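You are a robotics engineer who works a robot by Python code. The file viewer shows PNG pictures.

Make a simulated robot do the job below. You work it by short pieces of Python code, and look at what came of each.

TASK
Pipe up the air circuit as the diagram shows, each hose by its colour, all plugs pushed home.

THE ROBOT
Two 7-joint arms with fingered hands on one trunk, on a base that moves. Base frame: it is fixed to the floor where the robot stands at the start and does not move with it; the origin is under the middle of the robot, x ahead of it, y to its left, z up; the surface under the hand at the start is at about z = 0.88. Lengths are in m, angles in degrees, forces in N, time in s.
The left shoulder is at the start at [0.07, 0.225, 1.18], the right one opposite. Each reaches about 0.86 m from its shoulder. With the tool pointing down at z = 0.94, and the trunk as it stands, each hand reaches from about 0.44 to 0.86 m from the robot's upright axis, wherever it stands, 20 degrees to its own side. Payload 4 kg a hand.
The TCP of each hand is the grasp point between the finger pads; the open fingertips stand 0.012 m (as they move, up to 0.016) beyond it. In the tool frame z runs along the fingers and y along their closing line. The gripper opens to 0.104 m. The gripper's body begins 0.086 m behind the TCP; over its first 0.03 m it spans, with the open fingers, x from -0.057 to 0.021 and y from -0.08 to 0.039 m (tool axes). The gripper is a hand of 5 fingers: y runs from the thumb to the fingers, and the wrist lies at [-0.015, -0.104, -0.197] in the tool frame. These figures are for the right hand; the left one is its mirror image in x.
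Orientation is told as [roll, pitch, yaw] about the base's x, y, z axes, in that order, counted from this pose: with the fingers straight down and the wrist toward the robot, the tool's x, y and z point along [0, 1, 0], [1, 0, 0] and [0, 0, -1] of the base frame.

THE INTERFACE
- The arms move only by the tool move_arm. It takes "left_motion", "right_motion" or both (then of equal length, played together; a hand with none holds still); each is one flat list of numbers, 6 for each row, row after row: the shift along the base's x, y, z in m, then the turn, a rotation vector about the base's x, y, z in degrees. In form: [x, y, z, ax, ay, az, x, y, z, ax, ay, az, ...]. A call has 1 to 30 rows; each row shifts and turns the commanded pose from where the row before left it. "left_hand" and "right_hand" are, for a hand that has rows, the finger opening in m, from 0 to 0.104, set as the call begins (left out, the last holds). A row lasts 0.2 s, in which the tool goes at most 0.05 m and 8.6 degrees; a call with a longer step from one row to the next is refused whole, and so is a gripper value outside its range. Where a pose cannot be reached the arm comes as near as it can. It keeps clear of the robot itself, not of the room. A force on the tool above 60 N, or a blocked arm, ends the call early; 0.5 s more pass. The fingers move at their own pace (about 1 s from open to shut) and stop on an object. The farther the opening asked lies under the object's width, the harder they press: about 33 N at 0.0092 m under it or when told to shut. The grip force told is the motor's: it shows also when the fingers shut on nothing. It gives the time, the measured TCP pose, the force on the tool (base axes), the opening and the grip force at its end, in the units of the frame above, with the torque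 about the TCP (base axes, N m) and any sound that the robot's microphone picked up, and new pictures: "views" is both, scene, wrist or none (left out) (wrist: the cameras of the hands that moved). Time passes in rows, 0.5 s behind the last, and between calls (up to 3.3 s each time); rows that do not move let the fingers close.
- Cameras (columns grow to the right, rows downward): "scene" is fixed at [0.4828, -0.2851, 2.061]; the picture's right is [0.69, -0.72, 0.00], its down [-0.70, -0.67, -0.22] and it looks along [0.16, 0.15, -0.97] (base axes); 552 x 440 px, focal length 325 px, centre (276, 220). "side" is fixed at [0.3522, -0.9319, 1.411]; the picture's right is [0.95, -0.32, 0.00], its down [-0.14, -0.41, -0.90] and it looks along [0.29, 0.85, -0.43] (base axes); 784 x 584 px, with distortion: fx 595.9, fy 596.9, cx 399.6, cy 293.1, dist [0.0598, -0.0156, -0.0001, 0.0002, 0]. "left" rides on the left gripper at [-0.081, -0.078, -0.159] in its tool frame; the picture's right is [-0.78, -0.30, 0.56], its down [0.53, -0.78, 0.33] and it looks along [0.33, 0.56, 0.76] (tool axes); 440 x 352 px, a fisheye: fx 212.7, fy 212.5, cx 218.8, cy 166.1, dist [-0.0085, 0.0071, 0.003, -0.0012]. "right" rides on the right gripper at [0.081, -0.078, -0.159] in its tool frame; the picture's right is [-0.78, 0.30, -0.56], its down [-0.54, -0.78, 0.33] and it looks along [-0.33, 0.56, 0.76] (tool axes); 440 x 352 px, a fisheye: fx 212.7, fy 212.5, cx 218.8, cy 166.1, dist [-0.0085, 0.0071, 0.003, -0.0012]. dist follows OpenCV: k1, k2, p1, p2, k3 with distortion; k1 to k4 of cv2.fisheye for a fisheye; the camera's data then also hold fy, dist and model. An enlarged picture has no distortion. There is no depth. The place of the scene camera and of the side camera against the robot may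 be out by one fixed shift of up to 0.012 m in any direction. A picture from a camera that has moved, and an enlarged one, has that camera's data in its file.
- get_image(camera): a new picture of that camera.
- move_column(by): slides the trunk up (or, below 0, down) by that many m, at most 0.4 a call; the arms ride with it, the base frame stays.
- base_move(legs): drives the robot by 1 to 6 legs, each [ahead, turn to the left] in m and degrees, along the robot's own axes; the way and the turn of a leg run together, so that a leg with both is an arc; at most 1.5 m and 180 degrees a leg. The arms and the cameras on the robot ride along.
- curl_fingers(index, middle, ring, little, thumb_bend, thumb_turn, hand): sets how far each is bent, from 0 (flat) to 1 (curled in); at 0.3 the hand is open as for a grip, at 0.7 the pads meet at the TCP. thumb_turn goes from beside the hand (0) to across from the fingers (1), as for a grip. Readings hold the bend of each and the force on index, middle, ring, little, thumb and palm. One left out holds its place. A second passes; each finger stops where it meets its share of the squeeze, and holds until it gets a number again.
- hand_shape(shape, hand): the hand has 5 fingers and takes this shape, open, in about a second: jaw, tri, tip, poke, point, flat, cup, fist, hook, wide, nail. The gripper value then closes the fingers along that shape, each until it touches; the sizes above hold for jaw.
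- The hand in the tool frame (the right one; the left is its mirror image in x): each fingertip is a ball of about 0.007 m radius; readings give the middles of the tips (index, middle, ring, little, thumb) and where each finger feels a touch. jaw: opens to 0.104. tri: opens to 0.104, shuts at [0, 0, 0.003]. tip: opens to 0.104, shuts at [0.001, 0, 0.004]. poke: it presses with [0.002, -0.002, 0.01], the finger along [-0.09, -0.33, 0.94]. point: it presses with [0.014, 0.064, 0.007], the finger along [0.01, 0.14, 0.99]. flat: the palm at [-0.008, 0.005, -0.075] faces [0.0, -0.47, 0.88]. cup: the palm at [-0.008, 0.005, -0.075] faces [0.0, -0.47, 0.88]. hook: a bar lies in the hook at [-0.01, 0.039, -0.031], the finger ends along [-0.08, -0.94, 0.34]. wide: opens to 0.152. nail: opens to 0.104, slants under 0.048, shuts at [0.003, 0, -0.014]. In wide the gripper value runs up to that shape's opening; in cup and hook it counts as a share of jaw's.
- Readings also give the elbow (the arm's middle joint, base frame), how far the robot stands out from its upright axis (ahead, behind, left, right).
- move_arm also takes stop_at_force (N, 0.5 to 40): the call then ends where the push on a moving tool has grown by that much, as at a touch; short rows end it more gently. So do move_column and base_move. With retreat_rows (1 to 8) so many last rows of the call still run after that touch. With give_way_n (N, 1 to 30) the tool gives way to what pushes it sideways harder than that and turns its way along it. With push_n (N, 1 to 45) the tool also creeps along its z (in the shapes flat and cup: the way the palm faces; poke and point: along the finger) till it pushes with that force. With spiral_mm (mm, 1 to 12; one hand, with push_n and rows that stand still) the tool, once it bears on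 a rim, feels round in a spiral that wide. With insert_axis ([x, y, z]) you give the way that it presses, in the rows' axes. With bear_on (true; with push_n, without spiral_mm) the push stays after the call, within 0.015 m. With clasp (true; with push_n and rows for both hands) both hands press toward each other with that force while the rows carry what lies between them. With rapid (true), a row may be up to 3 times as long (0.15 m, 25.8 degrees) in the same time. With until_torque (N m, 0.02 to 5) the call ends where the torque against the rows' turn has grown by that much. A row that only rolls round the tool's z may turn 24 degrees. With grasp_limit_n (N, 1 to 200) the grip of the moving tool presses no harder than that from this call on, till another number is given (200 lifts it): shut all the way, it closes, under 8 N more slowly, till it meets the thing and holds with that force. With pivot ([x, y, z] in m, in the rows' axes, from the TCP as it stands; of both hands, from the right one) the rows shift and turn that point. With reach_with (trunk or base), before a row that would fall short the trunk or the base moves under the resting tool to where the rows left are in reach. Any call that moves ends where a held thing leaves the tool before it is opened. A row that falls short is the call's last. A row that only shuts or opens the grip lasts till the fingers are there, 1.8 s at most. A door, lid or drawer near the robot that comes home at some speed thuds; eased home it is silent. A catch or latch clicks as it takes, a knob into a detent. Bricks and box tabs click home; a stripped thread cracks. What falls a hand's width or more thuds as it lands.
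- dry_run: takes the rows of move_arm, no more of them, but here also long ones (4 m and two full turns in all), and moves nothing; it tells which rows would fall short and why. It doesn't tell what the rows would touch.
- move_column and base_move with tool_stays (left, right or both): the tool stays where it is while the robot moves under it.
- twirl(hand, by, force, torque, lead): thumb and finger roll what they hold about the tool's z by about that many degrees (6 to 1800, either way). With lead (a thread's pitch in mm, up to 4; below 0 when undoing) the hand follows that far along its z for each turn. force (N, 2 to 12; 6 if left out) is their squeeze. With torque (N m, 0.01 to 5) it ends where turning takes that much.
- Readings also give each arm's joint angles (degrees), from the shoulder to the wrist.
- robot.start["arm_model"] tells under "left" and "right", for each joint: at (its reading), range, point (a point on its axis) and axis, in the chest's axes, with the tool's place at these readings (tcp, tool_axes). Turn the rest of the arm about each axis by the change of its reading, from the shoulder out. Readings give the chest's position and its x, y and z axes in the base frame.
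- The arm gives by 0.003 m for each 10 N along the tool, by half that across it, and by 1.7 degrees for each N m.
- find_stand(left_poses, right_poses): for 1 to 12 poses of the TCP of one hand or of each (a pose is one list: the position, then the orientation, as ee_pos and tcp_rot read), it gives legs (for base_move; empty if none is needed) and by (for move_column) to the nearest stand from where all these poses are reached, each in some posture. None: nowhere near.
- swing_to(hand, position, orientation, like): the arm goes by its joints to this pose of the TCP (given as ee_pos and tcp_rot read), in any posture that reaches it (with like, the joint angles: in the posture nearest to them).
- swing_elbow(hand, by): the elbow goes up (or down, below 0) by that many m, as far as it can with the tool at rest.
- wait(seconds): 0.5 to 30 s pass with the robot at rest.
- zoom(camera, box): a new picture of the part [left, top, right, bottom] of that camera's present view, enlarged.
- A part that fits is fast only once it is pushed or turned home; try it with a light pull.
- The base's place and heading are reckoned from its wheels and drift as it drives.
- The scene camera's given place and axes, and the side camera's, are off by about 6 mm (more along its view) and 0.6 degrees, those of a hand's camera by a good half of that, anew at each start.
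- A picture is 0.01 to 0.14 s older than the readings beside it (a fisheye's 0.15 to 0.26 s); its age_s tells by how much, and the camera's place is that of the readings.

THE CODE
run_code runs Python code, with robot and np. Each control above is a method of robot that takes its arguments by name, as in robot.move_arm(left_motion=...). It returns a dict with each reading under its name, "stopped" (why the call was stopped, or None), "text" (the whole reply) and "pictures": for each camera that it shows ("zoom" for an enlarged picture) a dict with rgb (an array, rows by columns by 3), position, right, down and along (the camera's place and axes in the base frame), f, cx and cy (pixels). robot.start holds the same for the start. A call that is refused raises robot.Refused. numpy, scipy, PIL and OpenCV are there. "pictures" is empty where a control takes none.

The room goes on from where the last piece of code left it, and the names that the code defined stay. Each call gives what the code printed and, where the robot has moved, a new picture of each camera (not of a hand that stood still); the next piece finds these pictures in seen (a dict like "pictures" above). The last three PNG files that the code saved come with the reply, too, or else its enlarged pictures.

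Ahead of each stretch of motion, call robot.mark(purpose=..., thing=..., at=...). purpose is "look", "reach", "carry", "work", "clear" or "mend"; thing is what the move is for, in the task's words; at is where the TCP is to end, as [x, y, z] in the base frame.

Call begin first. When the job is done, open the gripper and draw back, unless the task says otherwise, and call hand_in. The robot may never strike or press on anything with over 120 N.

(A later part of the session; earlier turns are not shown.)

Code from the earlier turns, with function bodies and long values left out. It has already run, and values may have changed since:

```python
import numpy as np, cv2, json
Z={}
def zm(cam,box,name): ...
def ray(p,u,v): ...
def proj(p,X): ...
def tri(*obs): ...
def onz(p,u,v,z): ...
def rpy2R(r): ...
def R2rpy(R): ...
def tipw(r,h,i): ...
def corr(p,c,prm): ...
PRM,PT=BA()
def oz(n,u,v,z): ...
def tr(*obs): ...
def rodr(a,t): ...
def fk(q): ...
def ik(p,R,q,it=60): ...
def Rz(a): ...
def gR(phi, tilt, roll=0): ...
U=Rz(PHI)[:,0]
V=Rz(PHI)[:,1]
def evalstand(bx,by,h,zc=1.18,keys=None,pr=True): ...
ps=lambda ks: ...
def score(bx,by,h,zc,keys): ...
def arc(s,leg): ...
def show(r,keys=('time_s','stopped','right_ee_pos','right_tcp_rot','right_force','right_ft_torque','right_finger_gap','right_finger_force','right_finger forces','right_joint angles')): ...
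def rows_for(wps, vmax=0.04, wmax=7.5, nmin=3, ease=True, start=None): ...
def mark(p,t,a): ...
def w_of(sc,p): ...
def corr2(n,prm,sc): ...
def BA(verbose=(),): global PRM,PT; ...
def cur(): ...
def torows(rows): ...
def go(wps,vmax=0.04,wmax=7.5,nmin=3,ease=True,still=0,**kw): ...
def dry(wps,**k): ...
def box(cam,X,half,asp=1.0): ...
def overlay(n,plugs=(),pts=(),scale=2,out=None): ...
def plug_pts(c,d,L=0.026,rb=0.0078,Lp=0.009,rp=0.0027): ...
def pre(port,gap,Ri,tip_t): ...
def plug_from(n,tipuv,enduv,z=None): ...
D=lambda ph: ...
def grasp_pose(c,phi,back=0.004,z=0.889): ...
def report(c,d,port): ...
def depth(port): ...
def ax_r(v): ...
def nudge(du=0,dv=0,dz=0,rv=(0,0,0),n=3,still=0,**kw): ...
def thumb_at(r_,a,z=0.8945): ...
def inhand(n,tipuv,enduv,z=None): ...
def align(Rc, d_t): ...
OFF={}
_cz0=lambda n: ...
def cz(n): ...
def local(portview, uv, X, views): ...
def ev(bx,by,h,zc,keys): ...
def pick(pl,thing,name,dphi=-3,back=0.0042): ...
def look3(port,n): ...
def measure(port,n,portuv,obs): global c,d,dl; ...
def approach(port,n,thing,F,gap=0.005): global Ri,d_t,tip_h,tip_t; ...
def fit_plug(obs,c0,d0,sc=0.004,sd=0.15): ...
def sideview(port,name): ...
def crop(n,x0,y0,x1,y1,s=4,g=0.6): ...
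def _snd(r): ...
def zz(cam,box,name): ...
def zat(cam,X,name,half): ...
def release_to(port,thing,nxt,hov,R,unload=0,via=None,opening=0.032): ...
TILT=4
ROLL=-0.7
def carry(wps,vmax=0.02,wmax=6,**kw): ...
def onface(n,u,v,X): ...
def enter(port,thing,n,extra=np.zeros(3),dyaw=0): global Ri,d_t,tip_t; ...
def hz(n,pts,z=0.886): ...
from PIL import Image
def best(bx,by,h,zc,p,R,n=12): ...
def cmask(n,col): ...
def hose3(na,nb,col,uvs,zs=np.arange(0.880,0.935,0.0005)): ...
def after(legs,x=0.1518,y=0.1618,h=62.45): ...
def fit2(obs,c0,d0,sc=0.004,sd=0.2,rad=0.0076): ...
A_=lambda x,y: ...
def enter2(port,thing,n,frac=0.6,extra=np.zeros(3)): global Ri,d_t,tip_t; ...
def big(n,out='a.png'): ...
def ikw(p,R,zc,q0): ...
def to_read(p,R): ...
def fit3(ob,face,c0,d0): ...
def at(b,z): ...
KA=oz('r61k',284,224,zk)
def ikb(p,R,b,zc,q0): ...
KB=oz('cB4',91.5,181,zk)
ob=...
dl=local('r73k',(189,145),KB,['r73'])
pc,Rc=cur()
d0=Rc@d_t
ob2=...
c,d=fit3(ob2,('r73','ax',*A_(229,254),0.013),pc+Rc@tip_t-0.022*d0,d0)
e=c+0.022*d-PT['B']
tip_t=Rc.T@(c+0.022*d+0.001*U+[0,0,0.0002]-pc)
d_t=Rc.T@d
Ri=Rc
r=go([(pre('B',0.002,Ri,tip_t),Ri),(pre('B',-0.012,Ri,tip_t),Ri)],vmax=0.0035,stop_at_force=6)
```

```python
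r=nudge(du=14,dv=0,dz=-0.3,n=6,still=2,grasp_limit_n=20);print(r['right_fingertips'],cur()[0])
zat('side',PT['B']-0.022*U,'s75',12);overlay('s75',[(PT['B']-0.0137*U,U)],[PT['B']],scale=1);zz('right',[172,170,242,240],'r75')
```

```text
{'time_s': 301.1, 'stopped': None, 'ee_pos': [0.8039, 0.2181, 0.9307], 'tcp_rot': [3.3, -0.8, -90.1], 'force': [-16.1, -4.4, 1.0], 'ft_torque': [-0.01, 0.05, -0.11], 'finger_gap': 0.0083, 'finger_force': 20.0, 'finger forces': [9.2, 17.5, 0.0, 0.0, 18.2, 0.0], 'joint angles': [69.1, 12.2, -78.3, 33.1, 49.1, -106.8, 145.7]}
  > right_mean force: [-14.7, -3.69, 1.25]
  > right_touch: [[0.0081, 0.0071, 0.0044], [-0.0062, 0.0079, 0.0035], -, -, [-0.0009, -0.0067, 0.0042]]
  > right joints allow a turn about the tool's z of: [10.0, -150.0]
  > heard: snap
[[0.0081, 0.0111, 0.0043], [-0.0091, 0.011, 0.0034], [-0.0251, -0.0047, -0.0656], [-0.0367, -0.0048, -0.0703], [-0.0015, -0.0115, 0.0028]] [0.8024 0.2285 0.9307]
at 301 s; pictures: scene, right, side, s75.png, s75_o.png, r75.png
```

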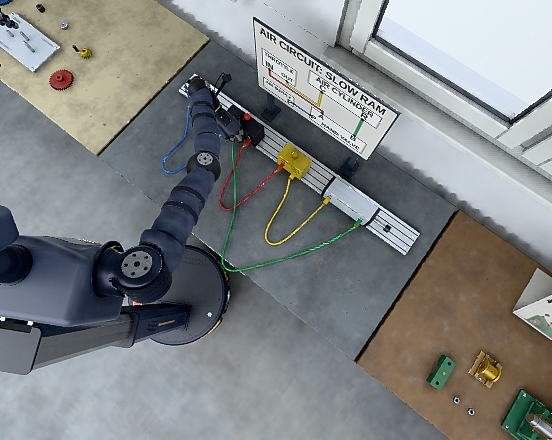

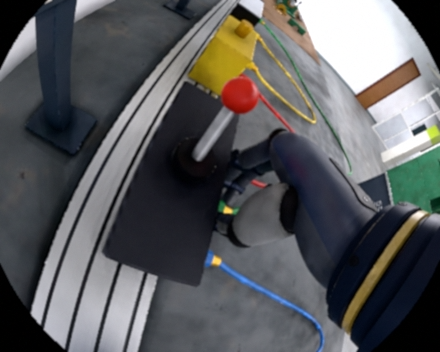

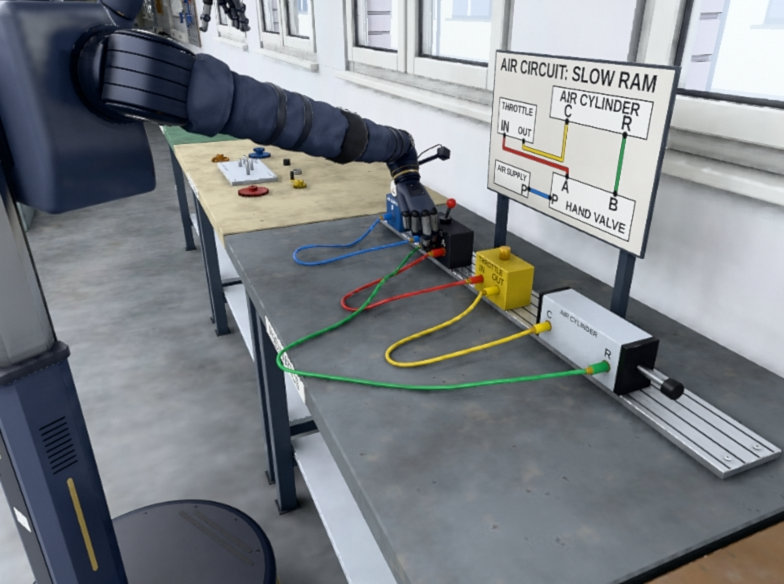

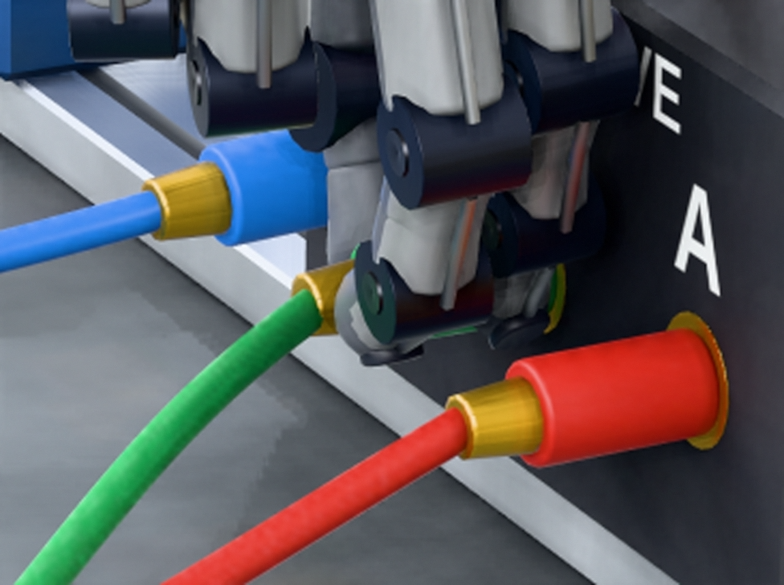

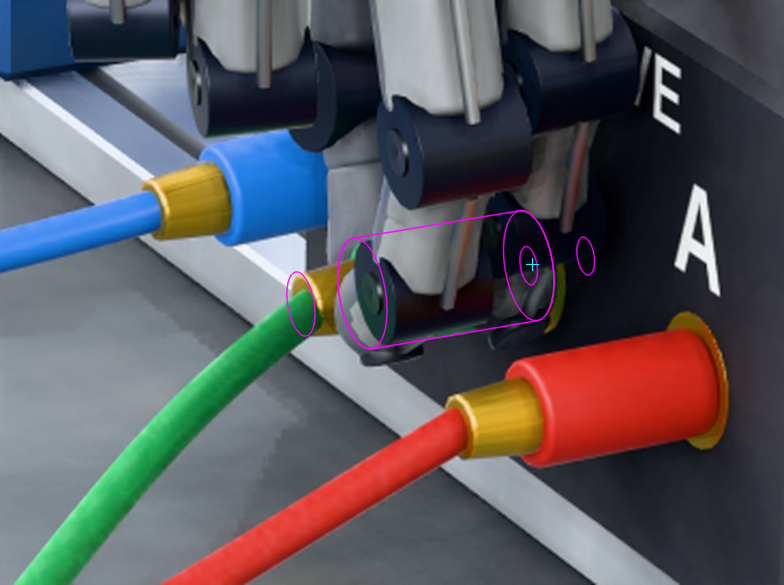

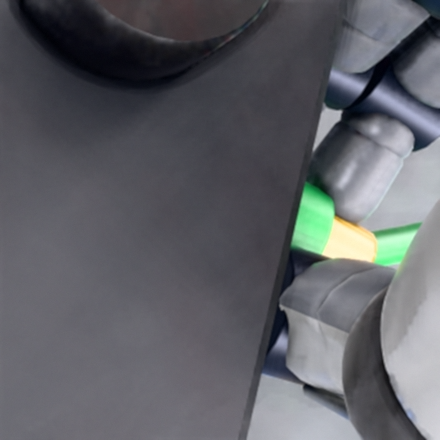

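```python
end=np.array([0.66,0.19,1.02])
mark('clear','green hose plug at valve B',end)
r=nudge(du=-8,dv=-1.5,n=2,right_hand=0.026)
pc,Rc=cur()
w=[(pc-0.007*U+[0,0,0.014],Rc),(pc-0.018*U+[0,0,0.036],Rz(6)@Rc),(np.array([0.73,0.21,0.995]),gR(35,TILT,ROLL)),(end,gR(70,TILT,ROLL))]
dry(w,vmax=0.025)
r=go(w[:2],vmax=0.012)
r=go(w[2:],vmax=0.035,right_hand=0.08)
ims=[]
for k in ['SP','P','B','A','IN','OUT','C','R']:
    dist=np.linalg.norm(PT[k]-np.array([0.3522,-0.9319,1.411]))
    zat('side',PT[k]-0.012*U,'z'+k,12*1.38/dist);ims.append(cv2.resize(Z['z'+k]['rgb'],(480,360),interpolation=cv2.INTER_AREA))
Image.fromarray(np.vstack([np.hstack(ims[:4]),np.hstack(ims[4:])])).save('all.png')
zz('side',[470,40,690,270],'dia')
```

```text
{'time_s': 301.9, 'stopped': None, 'ee_pos': [0.8039, 0.2165, 0.9302], 'tcp_rot': [3.7, -0.7, -89.9], 'force': [-0.4, 0.2, -0.7], 'ft_torque': [0.0, 0.0, -0.03], 'finger_gap': 0.0161, 'finger_force': 0.2, 'finger forces': [0.0, 0.0, 0.0, 0.1, 0.0, 0.1], 'joint angles': [68.6, 14.2, -77.9, 37.8, 49.0, -108.0, 147.8]}
  > right joints allow a turn about the tool's z of: [10.0, -150.0]
rows 13
every row is in reach
right fingertips at the last pose, as now bent (base frame): [[0.68, 0.182, 1.017], [0.676, 0.166, 1.016], [0.644, 0.155, 1.082], [0.639, 0.144, 1.086], [0.643, 0.186, 1.017]]
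rows 6
{'time_s': 303.5, 'stopped': None, 'ee_pos': [0.785, 0.2155, 0.9664], 'tcp_rot': [4.1, -0.6, -83.8], 'force': [0.2, 0.8, -0.3], 'ft_torque': [0.01, -0.01, -0.04], 'finger_gap': 0.026, 'finger_force': 0.1, 'finger forces': [0.0, 0.0, 0.0, 0.0, 0.1, 0.0], 'joint angles': [68.9, 21.6, -76.9, 56.6, 49.3, -114.7, 150.0]}
  > right joints allow a turn about the tool's z of: [50.0, -150.0]
  world [0.7835 0.2258 0.9664] err mm [-1.   0.7  0.2]
rows 11
{'time_s': 306.0, 'stopped': None, 'ee_pos': [0.6631, 0.1798, 1.0185], 'tcp_rot': [3.8, -1.2, -20.1], 'force': [-0.4, -0.5, 1.2], 'ft_torque': [0.02, 0.04, 0.01], 'finger_gap': 0.0805, 'finger_force': 0.0, 'finger forces': [0.1, 0.0, 0.0, 0.0, 0.0, 0.0], 'joint angles': [78.4, 48.2, -96.2, 121.7, 43.9, -103.5, 129.4]}
  > right joints allow a turn about the tool's z of: [50.0, -100.0]
  world [0.6617 0.1899 1.0185] err mm [ 1.7 -0.1 -1.5]
at 306 s; pictures: scene, right, left, side, zR.png, all.png, dia.png
```

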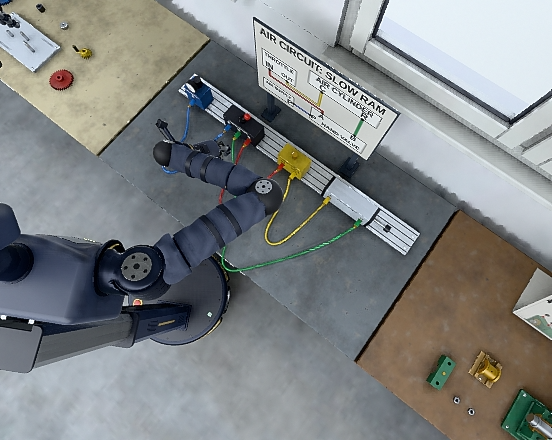

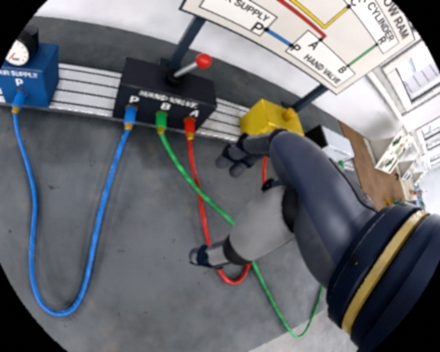

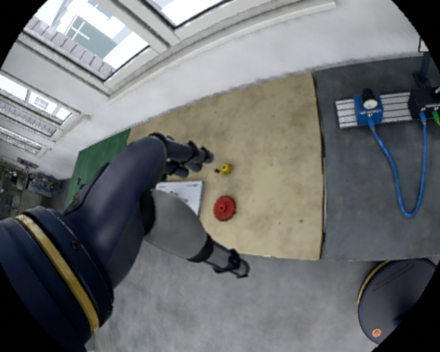

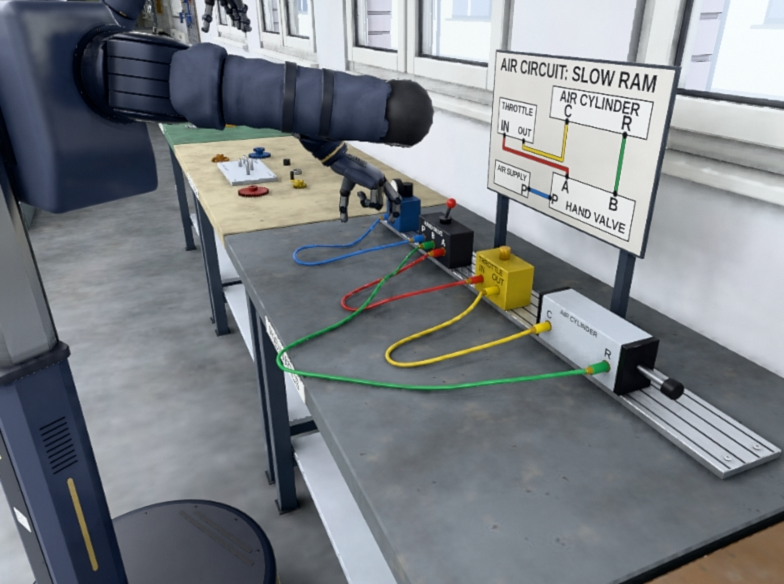

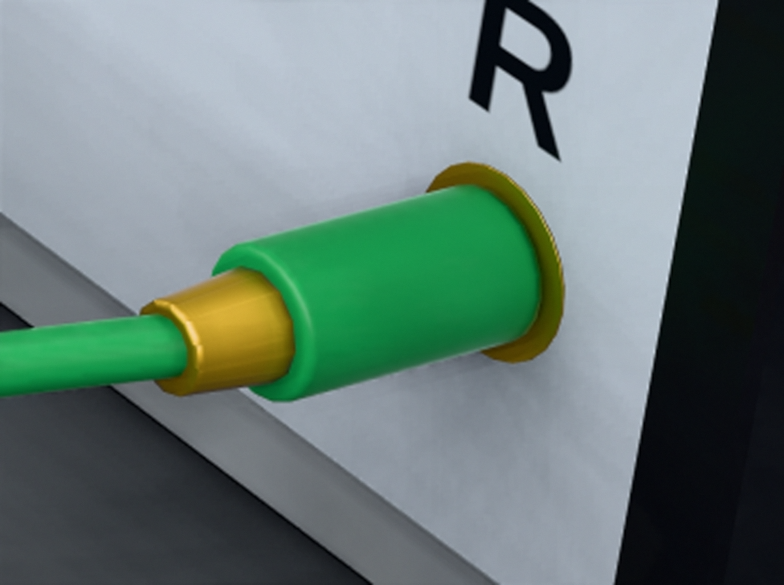

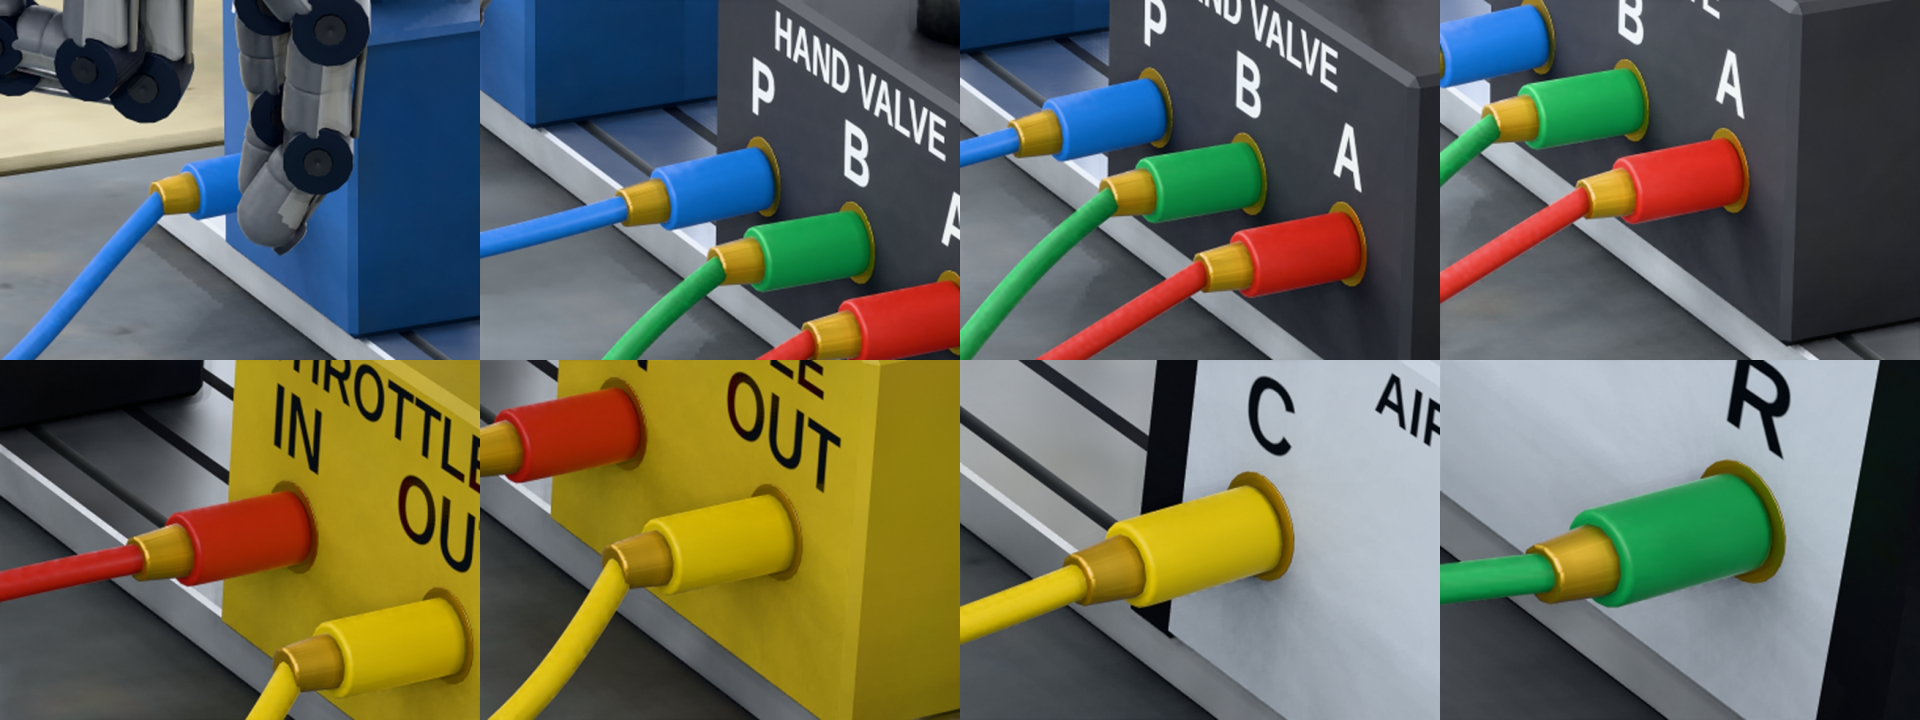

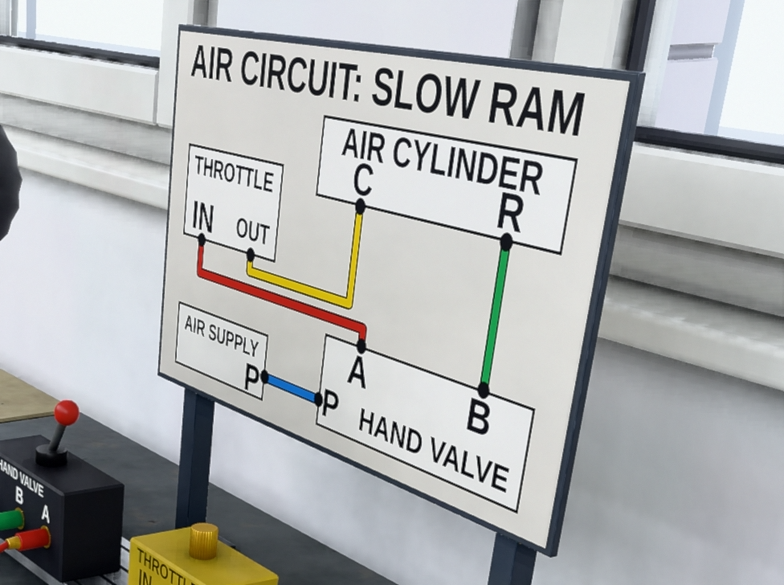

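```python
zz('right',[2,78,38,120],'fSP');zz('left',[352,100,392,140],'fSP2');overlay('zSP',[(PT['SP']-0.0137*U,U)],[PT['SP']],scale=1)
```

```text
at 306 s; pictures: fSP.png, fSP2.png, zSP_o.png
```

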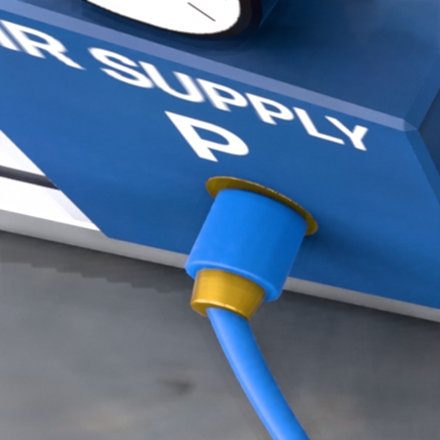

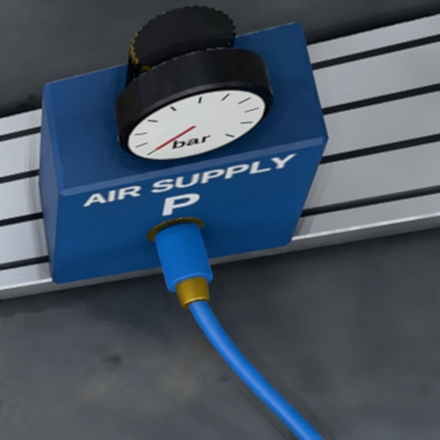

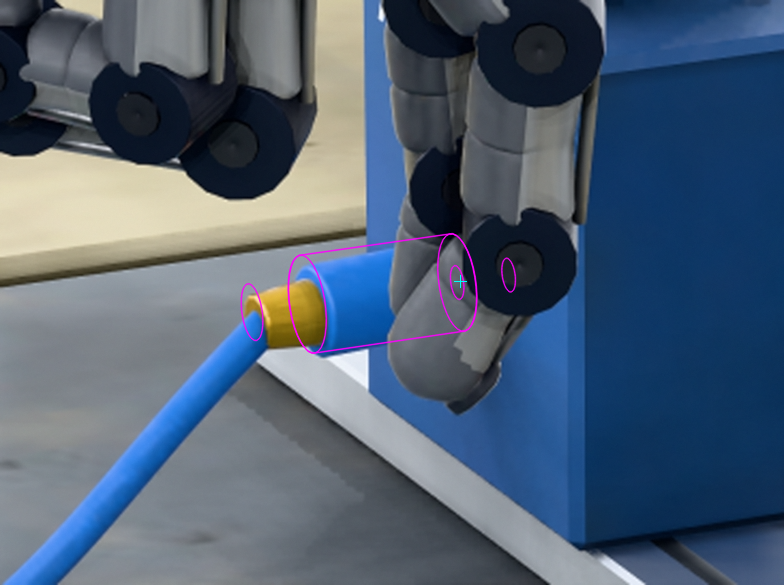

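Request:
hand_in()

```text
Handed in.
```

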